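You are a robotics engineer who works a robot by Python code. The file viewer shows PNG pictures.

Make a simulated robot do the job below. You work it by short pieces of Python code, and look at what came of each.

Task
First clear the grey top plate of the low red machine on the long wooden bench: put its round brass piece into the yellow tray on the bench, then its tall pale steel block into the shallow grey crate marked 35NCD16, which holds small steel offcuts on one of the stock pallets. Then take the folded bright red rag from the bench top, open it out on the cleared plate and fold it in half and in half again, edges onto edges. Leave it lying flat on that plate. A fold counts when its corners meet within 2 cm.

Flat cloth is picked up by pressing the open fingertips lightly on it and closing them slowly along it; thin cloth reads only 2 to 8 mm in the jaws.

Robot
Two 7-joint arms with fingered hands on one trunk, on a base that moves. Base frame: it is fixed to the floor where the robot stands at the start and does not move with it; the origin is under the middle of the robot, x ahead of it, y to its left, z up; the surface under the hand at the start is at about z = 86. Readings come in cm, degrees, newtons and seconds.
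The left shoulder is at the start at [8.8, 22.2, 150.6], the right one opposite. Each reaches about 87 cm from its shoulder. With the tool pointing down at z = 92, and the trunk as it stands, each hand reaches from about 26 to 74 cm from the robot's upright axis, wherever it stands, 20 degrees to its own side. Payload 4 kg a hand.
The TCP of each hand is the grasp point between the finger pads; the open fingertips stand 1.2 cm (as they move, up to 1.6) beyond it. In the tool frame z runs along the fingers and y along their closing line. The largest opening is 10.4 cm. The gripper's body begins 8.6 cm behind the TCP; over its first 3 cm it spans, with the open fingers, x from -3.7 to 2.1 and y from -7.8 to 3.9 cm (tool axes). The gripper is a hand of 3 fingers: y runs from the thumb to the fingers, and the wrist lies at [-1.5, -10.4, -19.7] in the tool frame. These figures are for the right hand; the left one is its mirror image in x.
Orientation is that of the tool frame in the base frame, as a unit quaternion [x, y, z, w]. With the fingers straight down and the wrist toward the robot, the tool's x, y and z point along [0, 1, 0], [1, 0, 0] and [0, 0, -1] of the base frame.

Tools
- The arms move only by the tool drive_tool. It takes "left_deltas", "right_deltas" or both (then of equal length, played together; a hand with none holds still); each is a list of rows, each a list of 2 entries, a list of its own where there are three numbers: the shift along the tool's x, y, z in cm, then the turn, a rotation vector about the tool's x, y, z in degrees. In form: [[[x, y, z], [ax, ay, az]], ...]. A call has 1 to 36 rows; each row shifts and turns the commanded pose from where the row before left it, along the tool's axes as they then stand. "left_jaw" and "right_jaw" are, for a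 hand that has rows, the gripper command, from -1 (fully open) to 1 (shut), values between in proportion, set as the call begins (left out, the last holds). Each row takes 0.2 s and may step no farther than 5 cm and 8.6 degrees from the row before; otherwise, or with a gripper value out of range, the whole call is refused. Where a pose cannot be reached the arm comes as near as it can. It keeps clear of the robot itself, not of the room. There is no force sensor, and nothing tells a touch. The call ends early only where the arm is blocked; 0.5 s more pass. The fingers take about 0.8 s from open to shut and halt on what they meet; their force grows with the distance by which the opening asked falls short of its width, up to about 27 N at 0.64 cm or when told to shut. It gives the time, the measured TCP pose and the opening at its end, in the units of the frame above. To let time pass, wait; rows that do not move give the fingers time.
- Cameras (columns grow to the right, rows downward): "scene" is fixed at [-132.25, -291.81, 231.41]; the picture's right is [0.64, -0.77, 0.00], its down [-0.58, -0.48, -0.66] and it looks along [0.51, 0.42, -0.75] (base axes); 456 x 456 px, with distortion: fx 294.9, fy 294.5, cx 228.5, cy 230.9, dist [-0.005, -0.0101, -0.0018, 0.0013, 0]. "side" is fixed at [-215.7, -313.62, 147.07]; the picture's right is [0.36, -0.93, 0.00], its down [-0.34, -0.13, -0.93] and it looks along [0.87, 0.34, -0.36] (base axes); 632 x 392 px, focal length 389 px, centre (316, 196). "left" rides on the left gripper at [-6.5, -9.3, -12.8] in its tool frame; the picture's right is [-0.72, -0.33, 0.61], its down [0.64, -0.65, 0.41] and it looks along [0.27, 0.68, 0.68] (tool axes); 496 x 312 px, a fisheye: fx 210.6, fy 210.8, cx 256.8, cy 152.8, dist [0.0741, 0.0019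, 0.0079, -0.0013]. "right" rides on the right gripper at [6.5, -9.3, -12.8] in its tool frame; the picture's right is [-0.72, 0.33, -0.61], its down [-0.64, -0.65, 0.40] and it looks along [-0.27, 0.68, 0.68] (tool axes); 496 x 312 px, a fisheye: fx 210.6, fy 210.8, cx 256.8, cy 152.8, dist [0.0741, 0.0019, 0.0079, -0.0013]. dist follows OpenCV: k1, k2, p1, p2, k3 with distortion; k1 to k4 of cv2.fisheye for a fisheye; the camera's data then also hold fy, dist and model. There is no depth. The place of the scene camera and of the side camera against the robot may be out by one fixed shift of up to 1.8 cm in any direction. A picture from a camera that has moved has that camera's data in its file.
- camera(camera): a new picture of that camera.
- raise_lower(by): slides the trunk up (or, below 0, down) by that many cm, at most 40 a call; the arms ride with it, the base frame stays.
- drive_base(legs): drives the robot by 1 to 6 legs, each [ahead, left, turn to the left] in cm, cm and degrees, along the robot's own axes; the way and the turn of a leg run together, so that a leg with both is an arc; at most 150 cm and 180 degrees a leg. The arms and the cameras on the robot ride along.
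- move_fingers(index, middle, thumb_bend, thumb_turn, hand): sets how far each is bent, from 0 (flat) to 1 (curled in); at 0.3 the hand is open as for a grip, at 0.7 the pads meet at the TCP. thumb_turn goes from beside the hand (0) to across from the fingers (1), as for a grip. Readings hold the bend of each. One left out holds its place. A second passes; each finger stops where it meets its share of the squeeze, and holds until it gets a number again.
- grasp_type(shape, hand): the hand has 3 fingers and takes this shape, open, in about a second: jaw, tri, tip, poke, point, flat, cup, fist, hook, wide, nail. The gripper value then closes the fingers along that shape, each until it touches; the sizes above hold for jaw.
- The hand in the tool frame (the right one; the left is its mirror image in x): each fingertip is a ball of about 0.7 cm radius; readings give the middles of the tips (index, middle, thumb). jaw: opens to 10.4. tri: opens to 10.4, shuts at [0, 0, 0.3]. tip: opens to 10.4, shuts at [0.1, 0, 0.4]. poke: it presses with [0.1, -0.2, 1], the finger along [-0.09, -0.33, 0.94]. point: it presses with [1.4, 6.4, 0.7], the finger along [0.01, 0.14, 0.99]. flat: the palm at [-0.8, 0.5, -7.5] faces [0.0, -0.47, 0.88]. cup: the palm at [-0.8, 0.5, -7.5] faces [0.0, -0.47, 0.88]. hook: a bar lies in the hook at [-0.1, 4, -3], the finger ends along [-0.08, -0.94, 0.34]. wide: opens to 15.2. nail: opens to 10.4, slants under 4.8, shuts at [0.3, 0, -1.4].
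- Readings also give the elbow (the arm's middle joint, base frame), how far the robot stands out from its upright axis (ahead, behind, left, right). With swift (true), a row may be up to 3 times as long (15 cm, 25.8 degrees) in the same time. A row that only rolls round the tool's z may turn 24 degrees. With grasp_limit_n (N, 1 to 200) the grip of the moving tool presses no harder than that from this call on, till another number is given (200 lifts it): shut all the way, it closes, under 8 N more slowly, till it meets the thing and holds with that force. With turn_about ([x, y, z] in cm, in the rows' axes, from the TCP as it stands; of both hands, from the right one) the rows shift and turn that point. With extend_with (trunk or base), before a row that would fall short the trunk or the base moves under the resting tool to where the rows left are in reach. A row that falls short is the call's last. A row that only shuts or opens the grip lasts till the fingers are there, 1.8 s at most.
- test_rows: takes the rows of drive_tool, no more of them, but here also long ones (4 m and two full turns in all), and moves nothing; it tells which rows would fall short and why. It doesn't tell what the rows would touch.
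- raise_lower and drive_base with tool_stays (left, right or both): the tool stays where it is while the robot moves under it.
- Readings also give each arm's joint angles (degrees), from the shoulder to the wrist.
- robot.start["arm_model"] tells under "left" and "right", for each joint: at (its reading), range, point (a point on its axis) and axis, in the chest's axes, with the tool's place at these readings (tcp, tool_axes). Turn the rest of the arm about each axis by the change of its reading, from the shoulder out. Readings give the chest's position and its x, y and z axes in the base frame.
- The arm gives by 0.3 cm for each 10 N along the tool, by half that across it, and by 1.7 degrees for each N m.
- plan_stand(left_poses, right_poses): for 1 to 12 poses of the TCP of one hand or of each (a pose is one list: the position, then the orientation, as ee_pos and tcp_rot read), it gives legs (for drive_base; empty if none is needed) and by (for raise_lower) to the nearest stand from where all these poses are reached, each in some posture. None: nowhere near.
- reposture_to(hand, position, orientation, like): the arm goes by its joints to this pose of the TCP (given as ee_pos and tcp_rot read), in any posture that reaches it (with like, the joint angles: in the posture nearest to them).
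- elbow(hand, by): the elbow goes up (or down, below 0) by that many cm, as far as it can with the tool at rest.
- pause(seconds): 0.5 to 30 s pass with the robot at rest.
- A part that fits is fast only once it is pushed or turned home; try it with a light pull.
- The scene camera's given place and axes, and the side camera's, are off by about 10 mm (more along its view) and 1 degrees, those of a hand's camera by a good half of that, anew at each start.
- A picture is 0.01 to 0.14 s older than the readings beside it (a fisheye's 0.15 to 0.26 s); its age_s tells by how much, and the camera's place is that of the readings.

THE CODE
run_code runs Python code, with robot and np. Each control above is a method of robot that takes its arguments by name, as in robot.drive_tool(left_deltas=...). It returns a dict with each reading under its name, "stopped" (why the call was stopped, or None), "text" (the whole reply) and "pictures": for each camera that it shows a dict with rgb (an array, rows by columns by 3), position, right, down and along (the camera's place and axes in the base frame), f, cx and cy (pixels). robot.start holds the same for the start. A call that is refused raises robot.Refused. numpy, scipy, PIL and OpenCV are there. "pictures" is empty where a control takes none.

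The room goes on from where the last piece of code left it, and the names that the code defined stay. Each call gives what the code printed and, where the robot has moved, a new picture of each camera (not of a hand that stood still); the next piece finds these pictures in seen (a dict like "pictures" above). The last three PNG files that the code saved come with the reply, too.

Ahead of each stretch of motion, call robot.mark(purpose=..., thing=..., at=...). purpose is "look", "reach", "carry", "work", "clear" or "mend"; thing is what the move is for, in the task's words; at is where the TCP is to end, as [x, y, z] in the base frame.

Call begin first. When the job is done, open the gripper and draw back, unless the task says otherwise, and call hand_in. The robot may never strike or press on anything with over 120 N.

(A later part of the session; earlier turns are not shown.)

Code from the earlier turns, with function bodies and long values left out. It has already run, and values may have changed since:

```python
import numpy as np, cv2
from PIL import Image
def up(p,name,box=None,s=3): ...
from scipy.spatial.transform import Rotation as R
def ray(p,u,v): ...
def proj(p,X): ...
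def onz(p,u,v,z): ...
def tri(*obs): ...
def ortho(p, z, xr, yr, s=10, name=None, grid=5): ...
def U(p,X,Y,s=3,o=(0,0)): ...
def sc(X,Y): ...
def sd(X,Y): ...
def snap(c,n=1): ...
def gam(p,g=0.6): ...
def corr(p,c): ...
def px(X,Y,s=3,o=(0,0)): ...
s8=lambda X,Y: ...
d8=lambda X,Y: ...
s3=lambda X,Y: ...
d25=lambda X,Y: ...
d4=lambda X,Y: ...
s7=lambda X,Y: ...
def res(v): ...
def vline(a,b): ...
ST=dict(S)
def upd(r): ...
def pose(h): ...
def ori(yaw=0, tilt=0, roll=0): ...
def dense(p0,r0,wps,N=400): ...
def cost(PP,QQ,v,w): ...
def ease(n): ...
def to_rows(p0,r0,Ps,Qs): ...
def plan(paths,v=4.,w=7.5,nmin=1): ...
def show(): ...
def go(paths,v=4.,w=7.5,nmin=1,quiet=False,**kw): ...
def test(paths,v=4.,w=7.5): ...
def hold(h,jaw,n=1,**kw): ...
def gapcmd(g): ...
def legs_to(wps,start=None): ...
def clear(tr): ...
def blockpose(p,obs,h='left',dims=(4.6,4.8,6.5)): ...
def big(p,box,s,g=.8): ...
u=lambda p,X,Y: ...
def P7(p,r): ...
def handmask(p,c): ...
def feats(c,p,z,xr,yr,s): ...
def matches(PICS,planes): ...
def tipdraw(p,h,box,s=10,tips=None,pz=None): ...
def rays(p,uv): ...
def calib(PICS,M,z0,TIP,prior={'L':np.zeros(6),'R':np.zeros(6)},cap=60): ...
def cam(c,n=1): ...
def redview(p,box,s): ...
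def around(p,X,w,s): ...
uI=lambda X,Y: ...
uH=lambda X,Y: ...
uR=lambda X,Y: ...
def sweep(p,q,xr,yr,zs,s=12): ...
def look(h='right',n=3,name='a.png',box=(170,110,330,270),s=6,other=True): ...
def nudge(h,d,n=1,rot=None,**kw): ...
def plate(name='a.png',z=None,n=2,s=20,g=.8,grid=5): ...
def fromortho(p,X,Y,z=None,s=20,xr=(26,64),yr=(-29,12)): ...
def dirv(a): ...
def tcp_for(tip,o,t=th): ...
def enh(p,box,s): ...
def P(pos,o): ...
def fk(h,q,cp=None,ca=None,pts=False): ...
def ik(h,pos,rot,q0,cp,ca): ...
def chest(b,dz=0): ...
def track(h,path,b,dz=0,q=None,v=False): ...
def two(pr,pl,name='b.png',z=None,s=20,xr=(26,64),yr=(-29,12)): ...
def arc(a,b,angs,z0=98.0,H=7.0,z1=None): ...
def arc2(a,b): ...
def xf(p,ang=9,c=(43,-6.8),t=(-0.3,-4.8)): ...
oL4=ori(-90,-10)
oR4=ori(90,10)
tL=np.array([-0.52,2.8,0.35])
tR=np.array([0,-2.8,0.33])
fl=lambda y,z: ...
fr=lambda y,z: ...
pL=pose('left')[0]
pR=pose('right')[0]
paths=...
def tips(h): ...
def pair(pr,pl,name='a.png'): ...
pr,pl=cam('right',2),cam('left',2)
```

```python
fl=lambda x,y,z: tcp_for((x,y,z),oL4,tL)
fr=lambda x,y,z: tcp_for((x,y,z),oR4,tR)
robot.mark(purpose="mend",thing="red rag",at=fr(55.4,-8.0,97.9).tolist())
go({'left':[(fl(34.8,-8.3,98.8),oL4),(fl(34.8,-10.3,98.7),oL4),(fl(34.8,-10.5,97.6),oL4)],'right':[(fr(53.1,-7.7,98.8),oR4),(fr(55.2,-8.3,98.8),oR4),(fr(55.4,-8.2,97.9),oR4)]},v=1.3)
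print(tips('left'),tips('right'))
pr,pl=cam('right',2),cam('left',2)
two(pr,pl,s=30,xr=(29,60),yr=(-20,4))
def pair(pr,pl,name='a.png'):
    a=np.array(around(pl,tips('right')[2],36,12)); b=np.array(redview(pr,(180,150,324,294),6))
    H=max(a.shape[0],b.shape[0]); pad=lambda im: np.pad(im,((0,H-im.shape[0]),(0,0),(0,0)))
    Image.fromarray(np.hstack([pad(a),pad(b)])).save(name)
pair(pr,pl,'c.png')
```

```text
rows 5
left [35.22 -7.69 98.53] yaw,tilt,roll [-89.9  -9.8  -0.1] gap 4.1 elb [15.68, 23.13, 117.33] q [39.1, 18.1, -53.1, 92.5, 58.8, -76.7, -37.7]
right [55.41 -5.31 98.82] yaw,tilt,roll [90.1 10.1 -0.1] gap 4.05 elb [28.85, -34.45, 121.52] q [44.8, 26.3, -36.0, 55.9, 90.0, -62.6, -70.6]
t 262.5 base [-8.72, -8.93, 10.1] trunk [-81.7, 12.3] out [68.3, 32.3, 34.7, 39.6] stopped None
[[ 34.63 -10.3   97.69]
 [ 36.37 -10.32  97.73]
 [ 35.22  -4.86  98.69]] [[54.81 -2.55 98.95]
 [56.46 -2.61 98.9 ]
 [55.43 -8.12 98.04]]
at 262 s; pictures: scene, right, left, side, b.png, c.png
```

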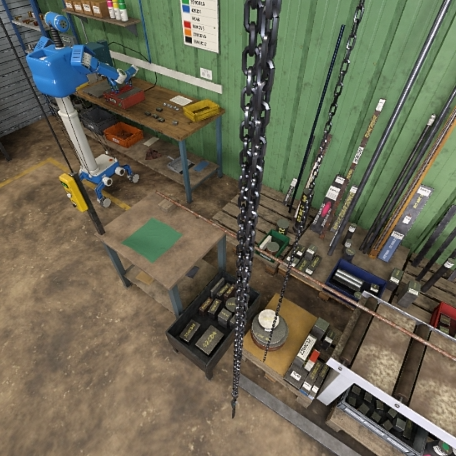

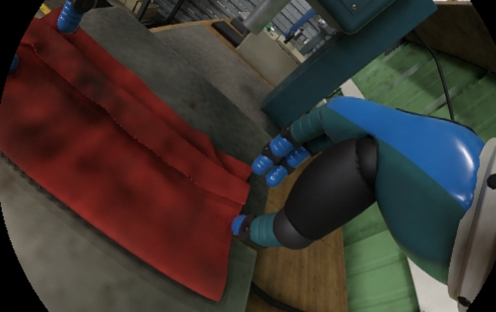

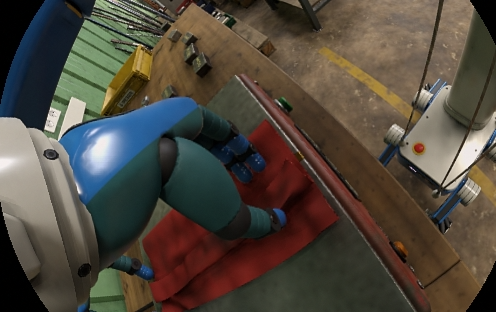

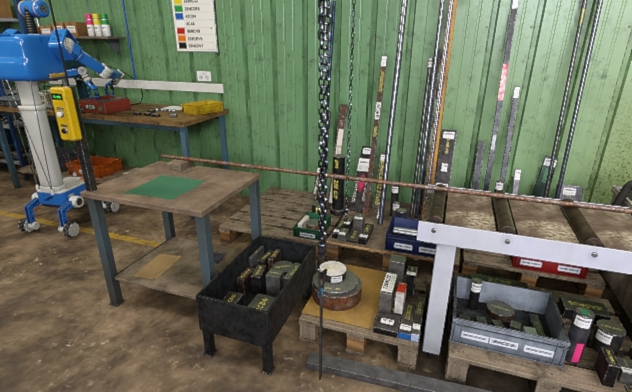

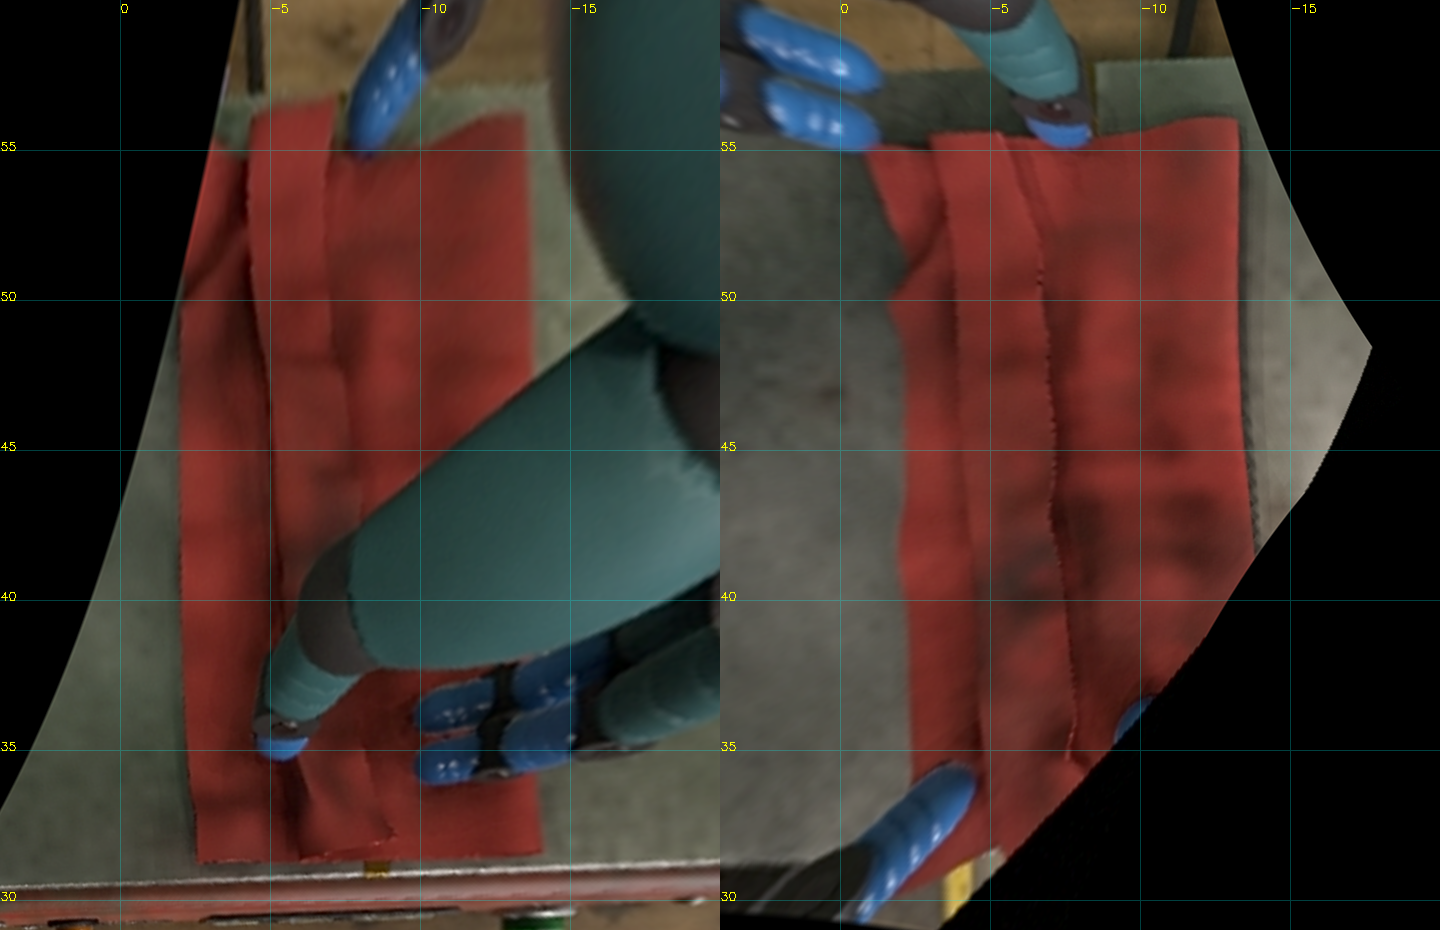

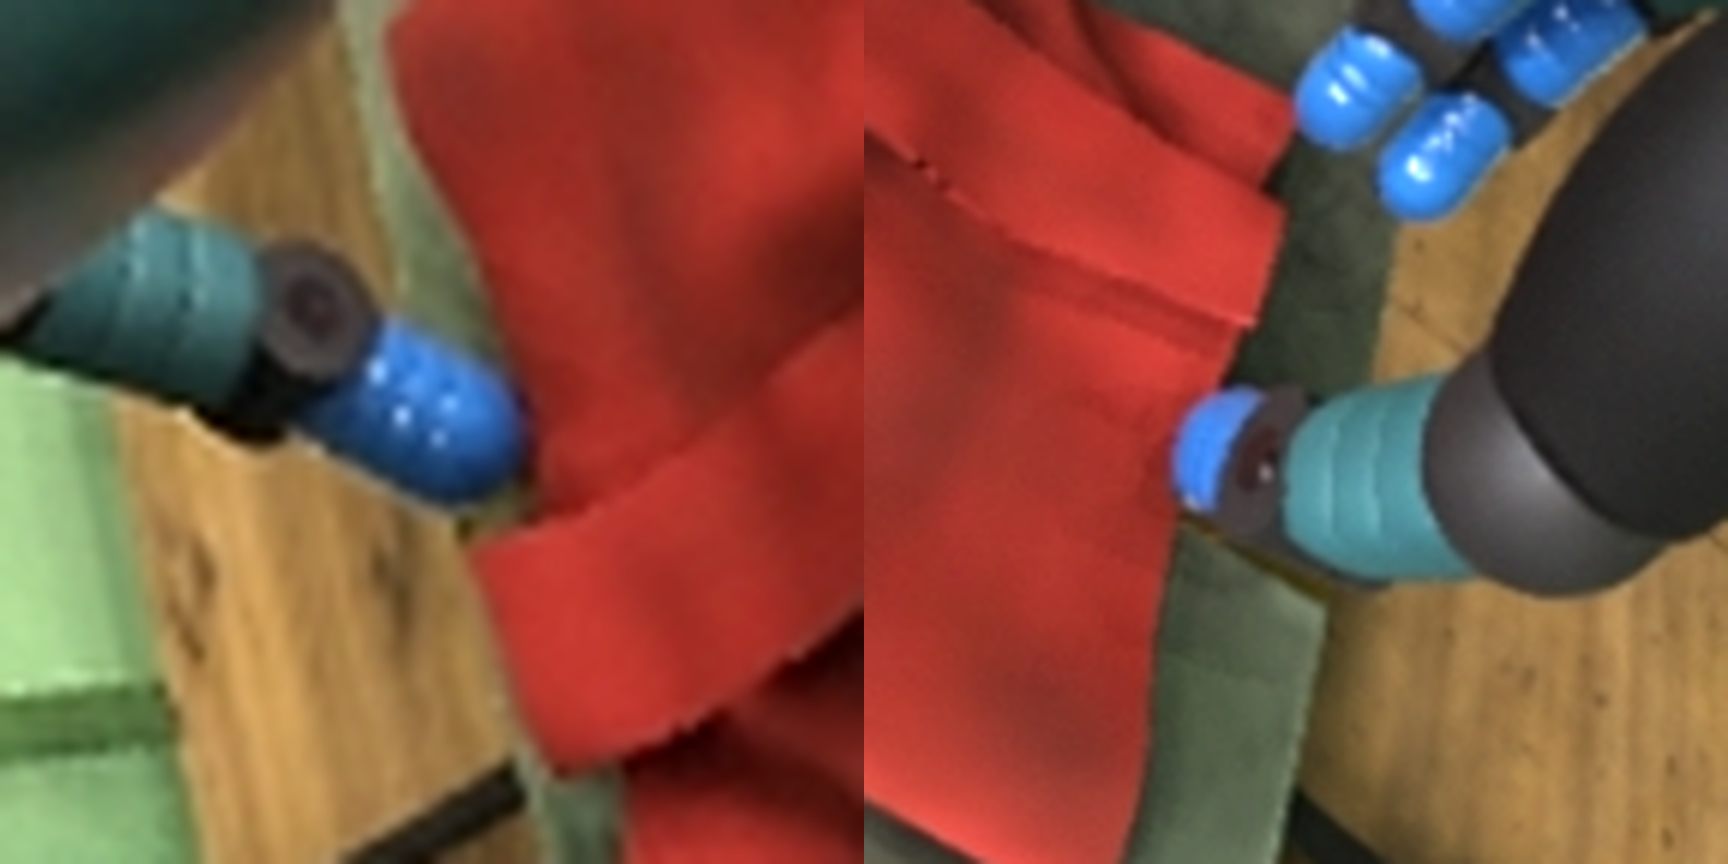

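```python
robot.mark(purpose="mend",thing="red rag",at=fr(55.0,-6.6,97.9).tolist())
go({'left':[(fl(34.65,-10.3,97.52),oL4)],'right':[(fr(55.1,-7.8,97.82),oR4),(fr(54.9,-6.6,97.85),oR4)]},v=0.7)
print(tips('left'),tips('right'))
pr,pl=cam('right',2),cam('left',2)
two(pr,pl,s=30,xr=(29,60),yr=(-20,4)); pair(pr,pl,'c.png')
```

```text
rows 4
left [35.21 -7.7  98.53] yaw,tilt,roll [-90.   -9.9   0. ] gap 4.05 elb [15.68, 23.13, 117.33] q [39.1, 18.1, -53.2, 92.5, 58.7, -76.7, -37.6]
right [54.83 -3.98 98.69] yaw,tilt,roll [90.1 10.  -0.1] gap 3.99 elb [28.73, -33.59, 121.6] q [44.8, 25.1, -36.7, 56.4, 88.9, -61.6, -69.1]
t 263.6 base [-8.72, -8.93, 10.1] trunk [-81.7, 12.3] out [68.0, 32.3, 34.6, 39.1] stopped None
[[ 34.61 -10.19  97.7 ]
 [ 36.36 -10.33  97.73]
 [ 35.22  -4.87  98.7 ]] [[54.23 -1.22 98.82]
 [55.88 -1.28 98.76]
 [54.9  -6.67 97.86]]
at 264 s; pictures: scene, right, side, b.png, c.png
```

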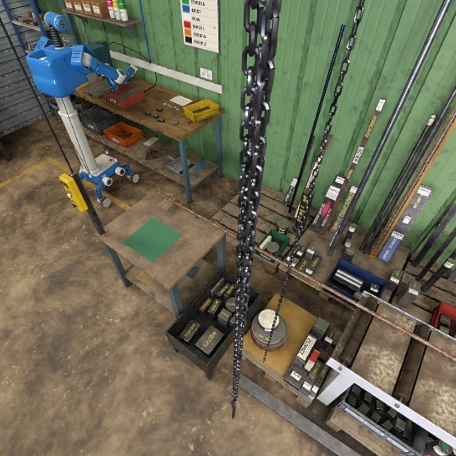

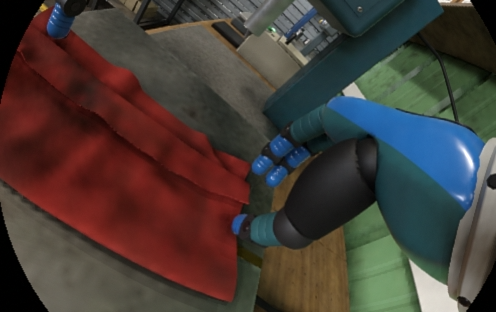

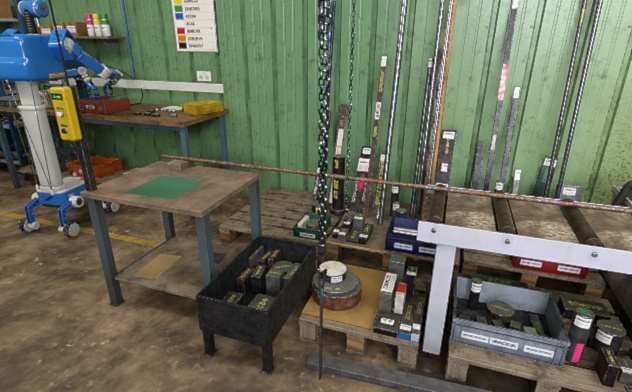

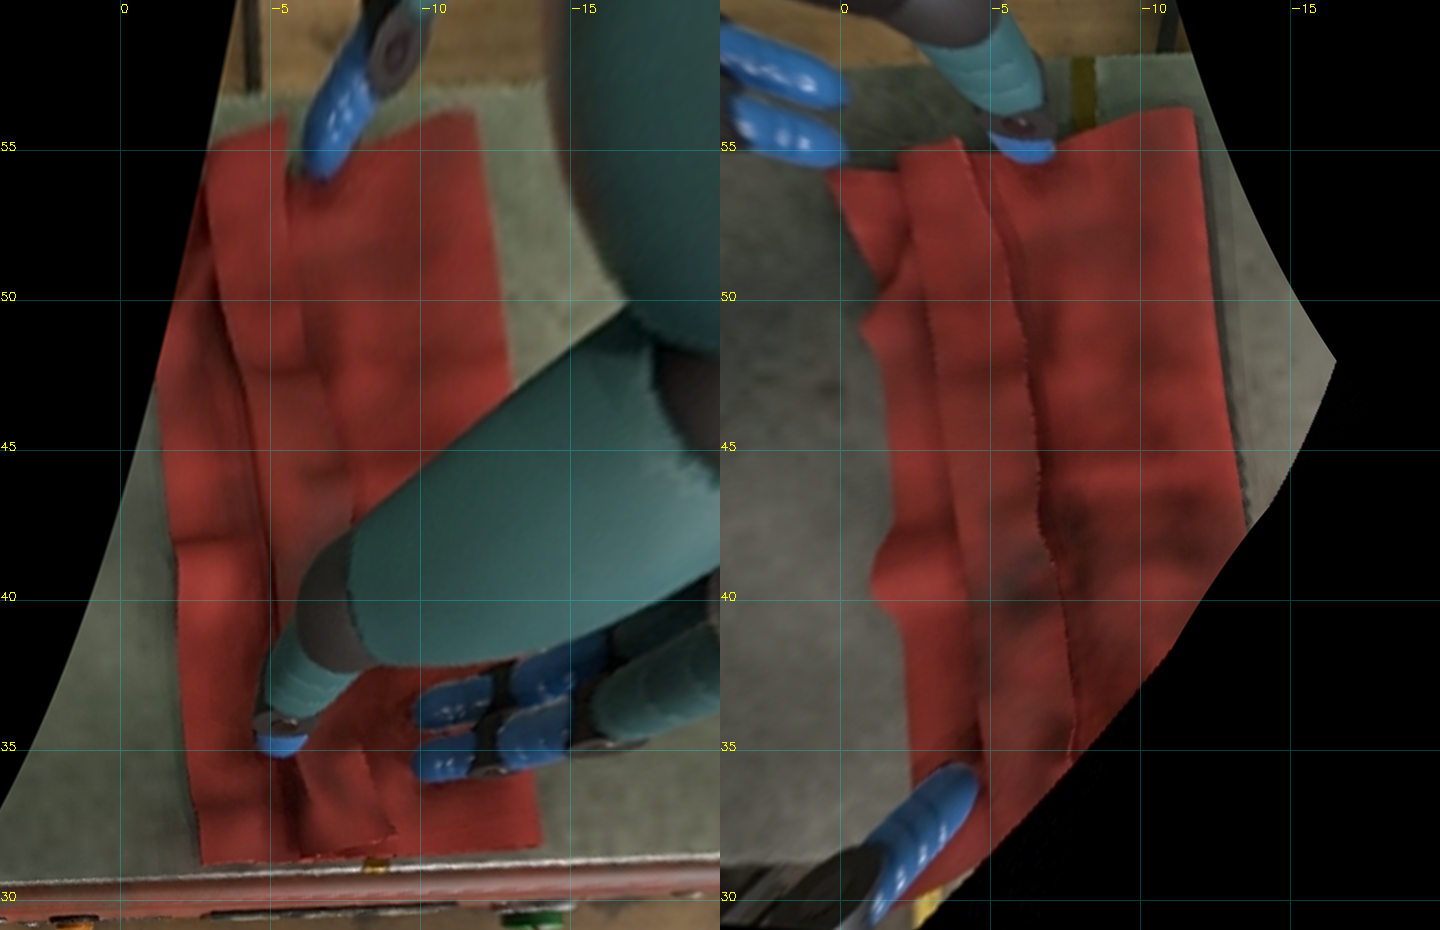

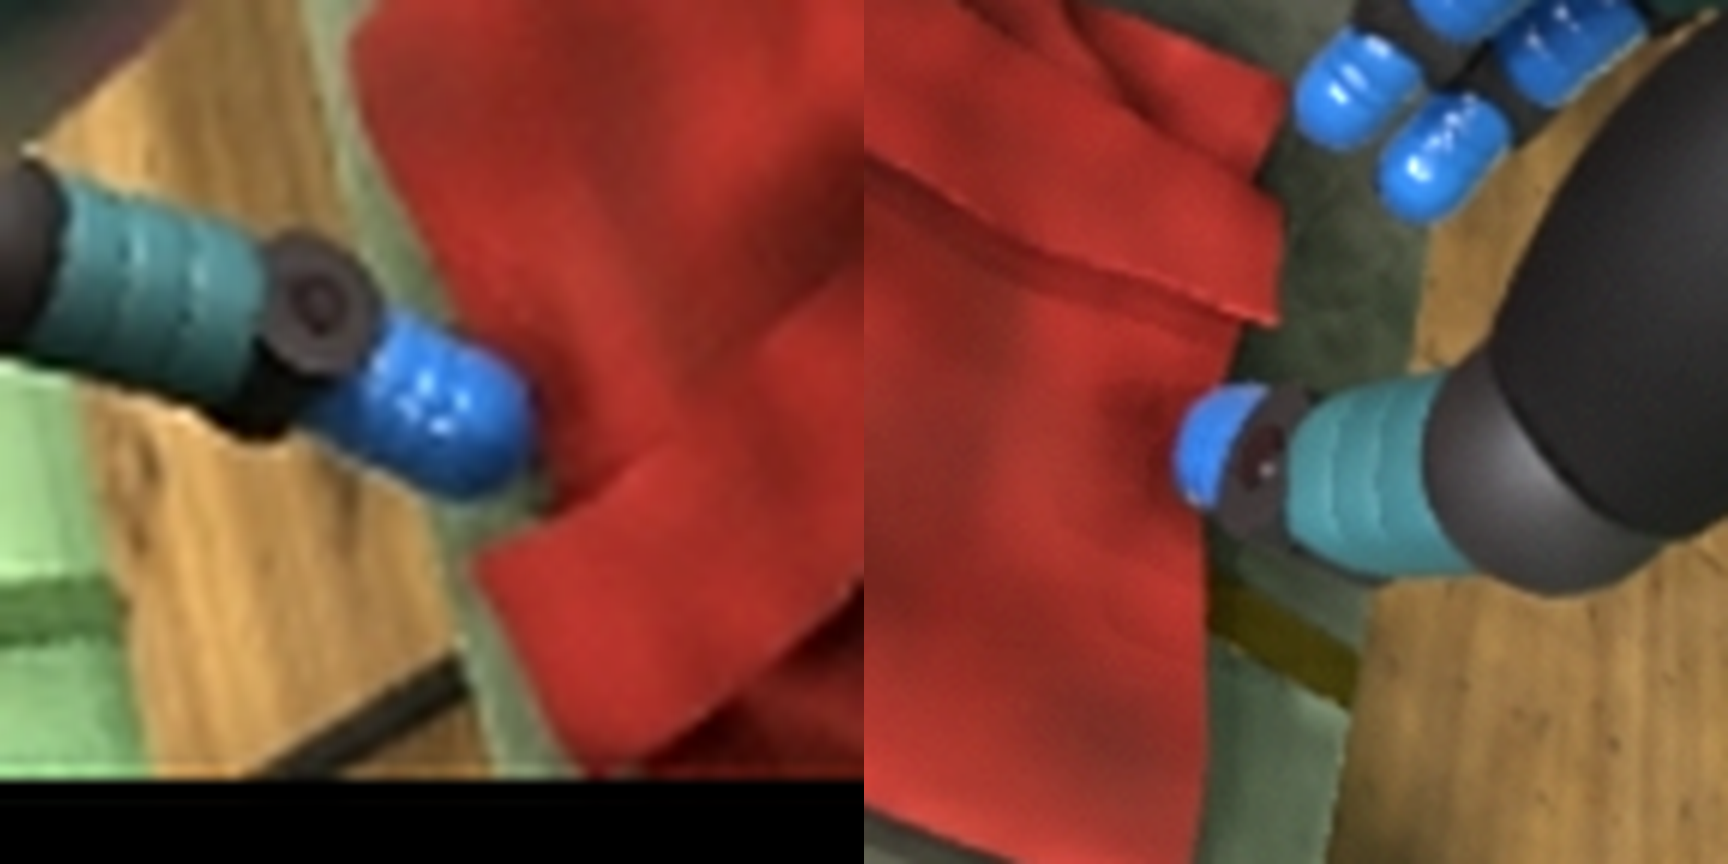

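```python
robot.mark(purpose="mend",thing="red rag",at=fr(54.5,-6.1,98.3).tolist())
go({'right':[(fr(55.35,-8.1,97.85),oR4),(fr(55.6,-8.0,98.25),oR4),(fr(55.4,-6.7,98.15),oR4),(fr(54.6,-6.15,98.25),oR4)]},v=0.7)
print(tips('right'))
pr,pl=cam('right',2),cam('left',2)
two(pr,pl,s=30,xr=(29,60),yr=(-20,4)); pair(pr,pl,'c.png')
```

```text
rows 8
left [35.25 -7.75 98.48] yaw,tilt,roll [-90.   -9.9   0. ] gap 4.02 elb [15.68, 23.13, 117.33] q [39.1, 18.2, -53.1, 92.5, 58.8, -76.7, -37.6]
right [54.59 -3.49 99.08] yaw,tilt,roll [89.7  9.8  0.4] gap 4.02 elb [28.91, -33.71, 121.52] q [44.9, 25.0, -36.8, 57.5, 87.9, -61.5, -66.9]
t 265.6 base [-8.71, -8.93, 10.1] trunk [-81.7, 12.3] out [68.0, 32.3, 34.7, 39.0] stopped None
[[54.02 -0.73 99.2 ]
 [55.67 -0.8  99.13]
 [54.63 -6.18 98.26]]
at 266 s; pictures: scene, right, side, b.png, c.png
```

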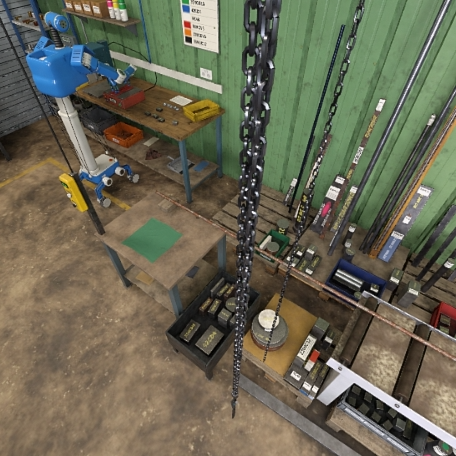

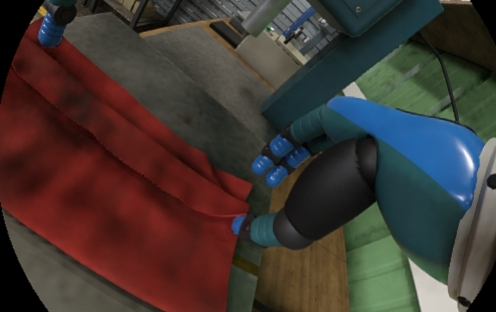

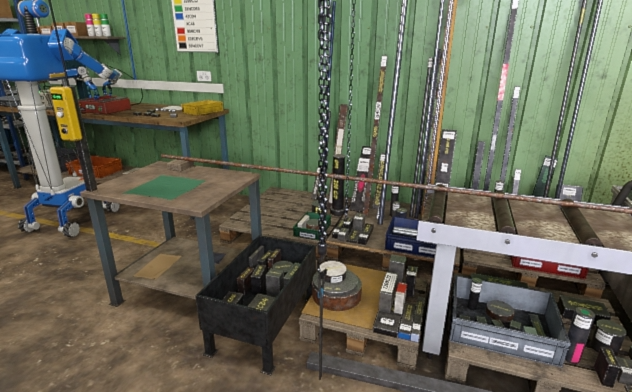

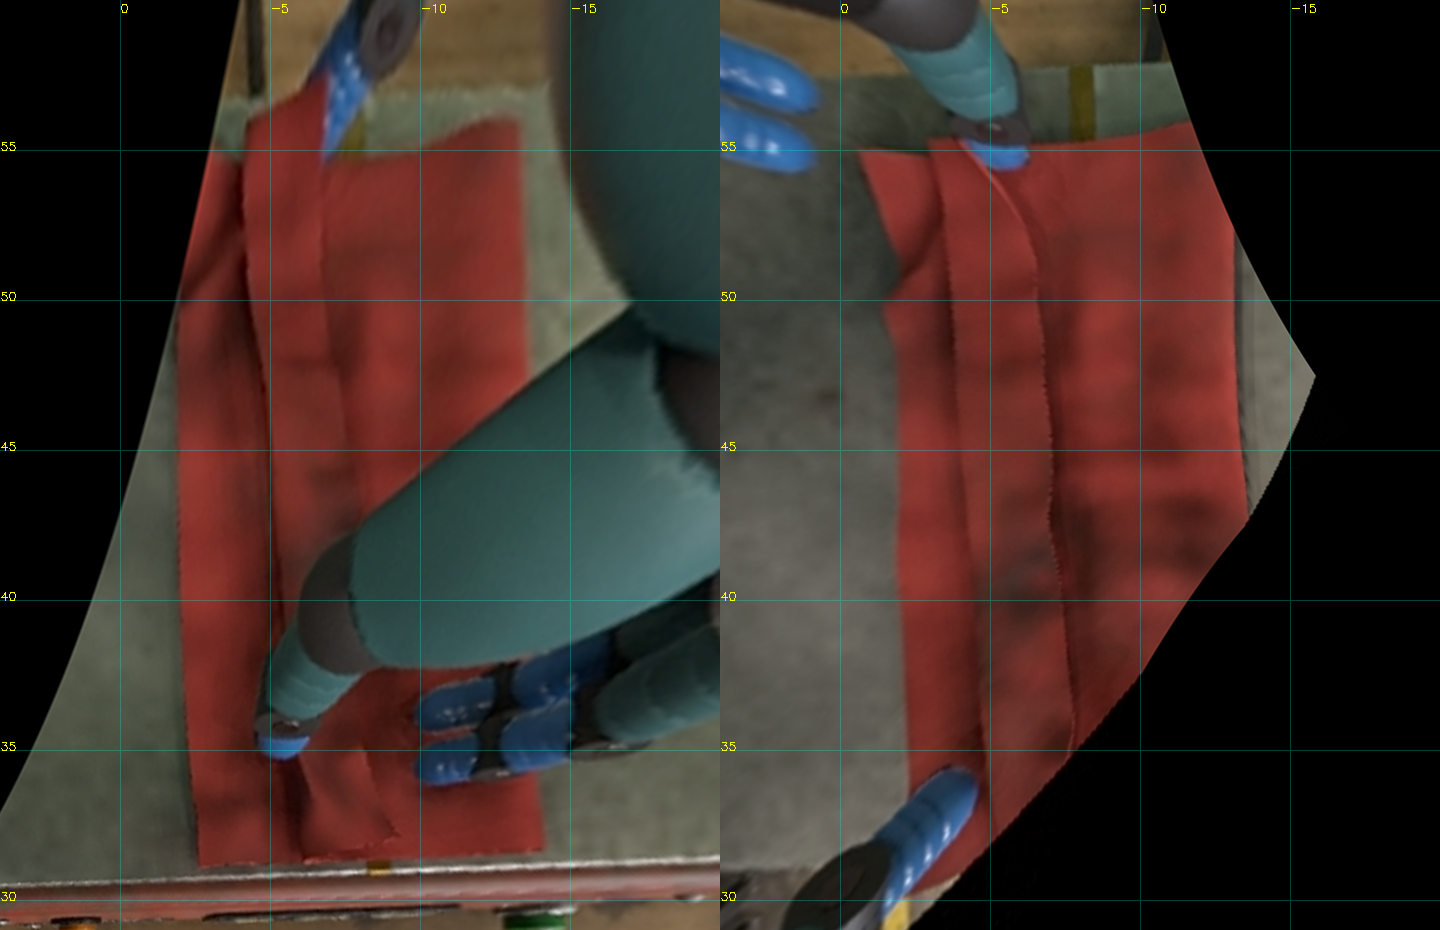

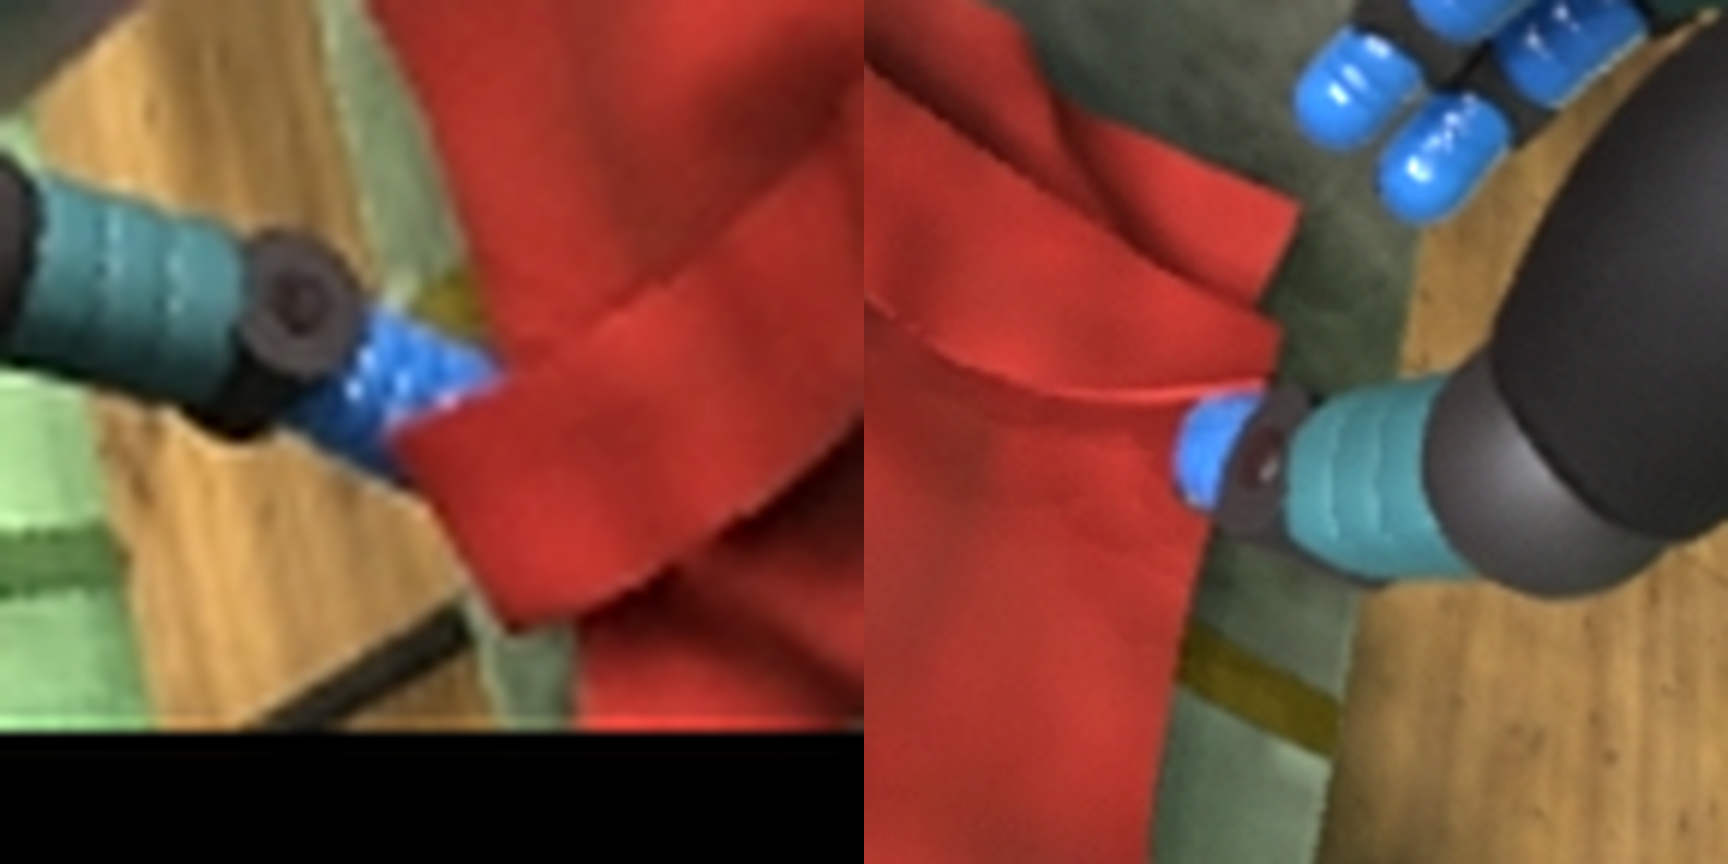

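```python
robot.mark(purpose="mend",thing="red rag",at=fr(48.5,-3.9,98.8).tolist())
go({'right':[(fr(54.0,-5.4,98.55),oR4),(fr(53.1,-4.7,98.85),oR4),(fr(51.5,-4.1,99.0),oR4),(fr(48.5,-3.9,98.8),oR4)]},v=0.9)
print(tips('right'))
pr,pl=cam('right',2),cam('left',2)
two(pr,pl,s=30,xr=(29,60),yr=(-20,4)); pair(pr,pl,'c.png')
```

```text
rows 9
left [35.23 -7.74 98.45] yaw,tilt,roll [-90.   -9.9   0. ] gap 4.11 elb [15.68, 23.13, 117.33] q [39.1, 18.2, -53.2, 92.5, 58.8, -76.7, -37.7]
right [48.5  -1.19 99.55] yaw,tilt,roll [89.9 10.1 -0.1] gap 4.07 elb [26.42, -36.64, 119.7] q [38.4, 28.7, -40.7, 76.0, 82.4, -57.4, -54.3]
t 267.9 base [-8.72, -8.93, 10.1] trunk [-81.7, 12.3] out [62.9, 32.3, 34.7, 41.8] stopped None
[[47.92  1.57 99.68]
 [49.57  1.51 99.63]
 [48.56 -3.88 98.72]]
at 268 s; pictures: scene, right, side, b.png, c.png
```

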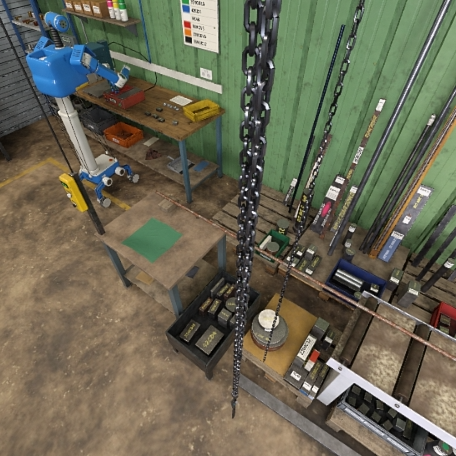

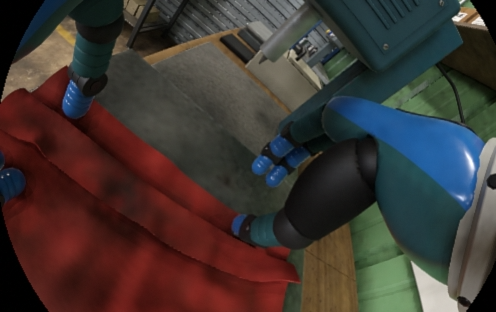

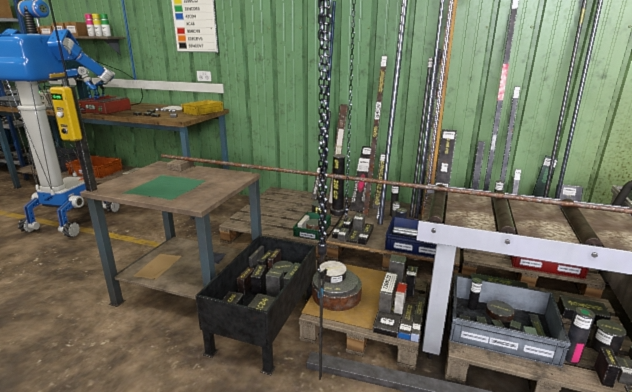

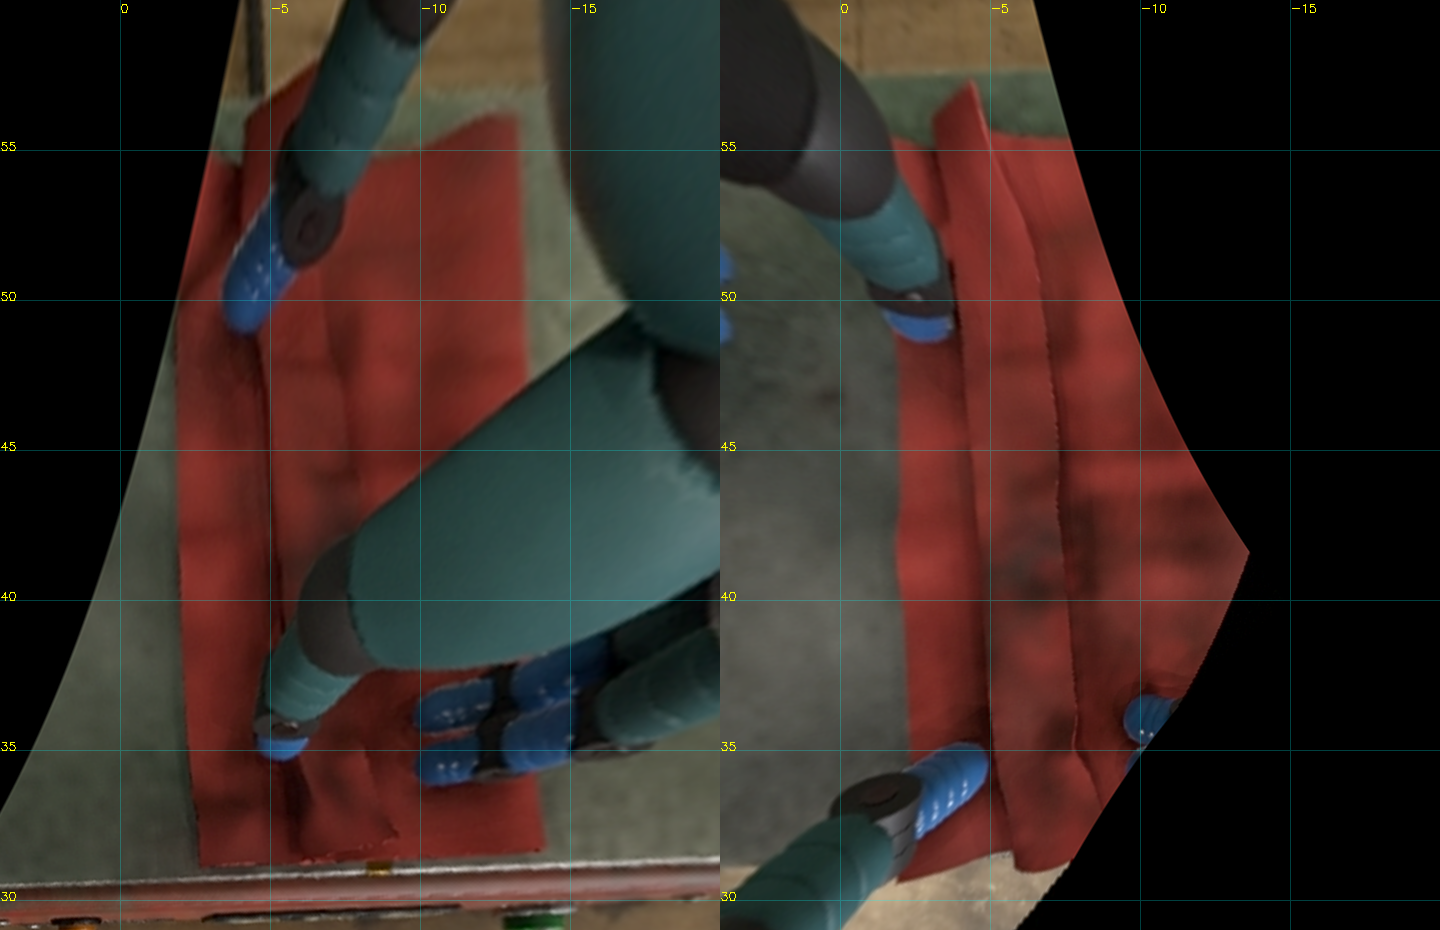

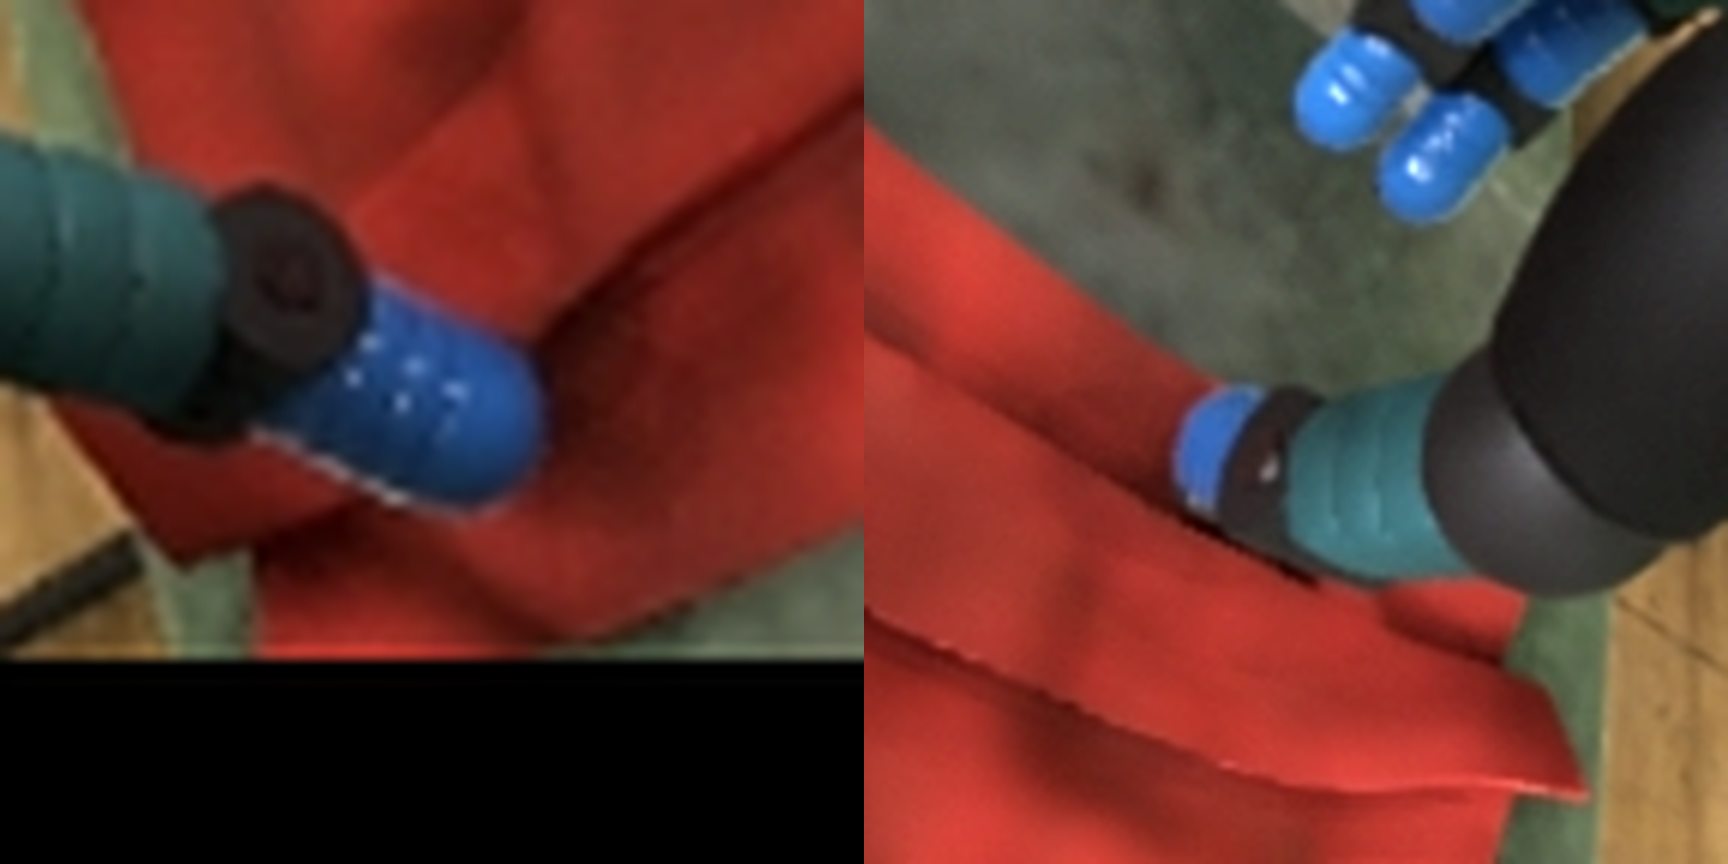

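```python
oR5=ori(90,22); tR5=np.array([0,-1.8,0.33])
fr5=lambda x,y,z: tcp_for((x,y,z),oR5,tR5)
paths={'right':[(fr(49.5,-4.6,100.6),oR4),(fr5(54.0,-7.4,101.0),ori(90,18)),(fr5(56.0,-7.9,99.8),oR5),(fr5(55.9,-7.6,98.3),oR5)]}
t_=test(paths,1.5)
robot.mark(purpose="mend",thing="red rag",at=fr5(55.9,-7.6,98.3).tolist())
go(paths,v=1.5,right_jaw=gapcmd(2.1))
print(tips('right'))
pr,pl=cam('right',2),cam('left',2)
two(pr,pl,s=60,xr=(47,61),yr=(-13,1)); pair(pr,pl,'c.png')
```

```text
every row is in reach
right fingertips at the last pose, as now bent (base frame): [[55.4, -3.4, 99.8], [57.1, -3.4, 99.8], [56.0, -8.5, 97.9]]
rows 10
left [35.24 -7.75 98.47] yaw,tilt,roll [-90.   -9.9   0. ] gap 4.05 elb [15.68, 23.13, 117.33] q [39.1, 18.2, -53.1, 92.5, 58.8, -76.7, -37.7]
right [55.97 -6.1  99.31] yaw,tilt,roll [90.2 22.  -0.2] gap 2.34 elb [27.96, -34.41, 120.46] q [42.1, 24.5, -28.0, 49.4, 99.9, -65.2, -84.6]
t 270.3 base [-8.72, -8.93, 10.1] trunk [-81.7, 12.3] out [67.6, 32.3, 34.7, 39.0] stopped None
[[55.4  -4.35 99.57]
 [57.08 -4.31 99.7 ]
 [56.02 -7.8  98.24]]
at 270 s; pictures: scene, right, side, b.png, c.png
```

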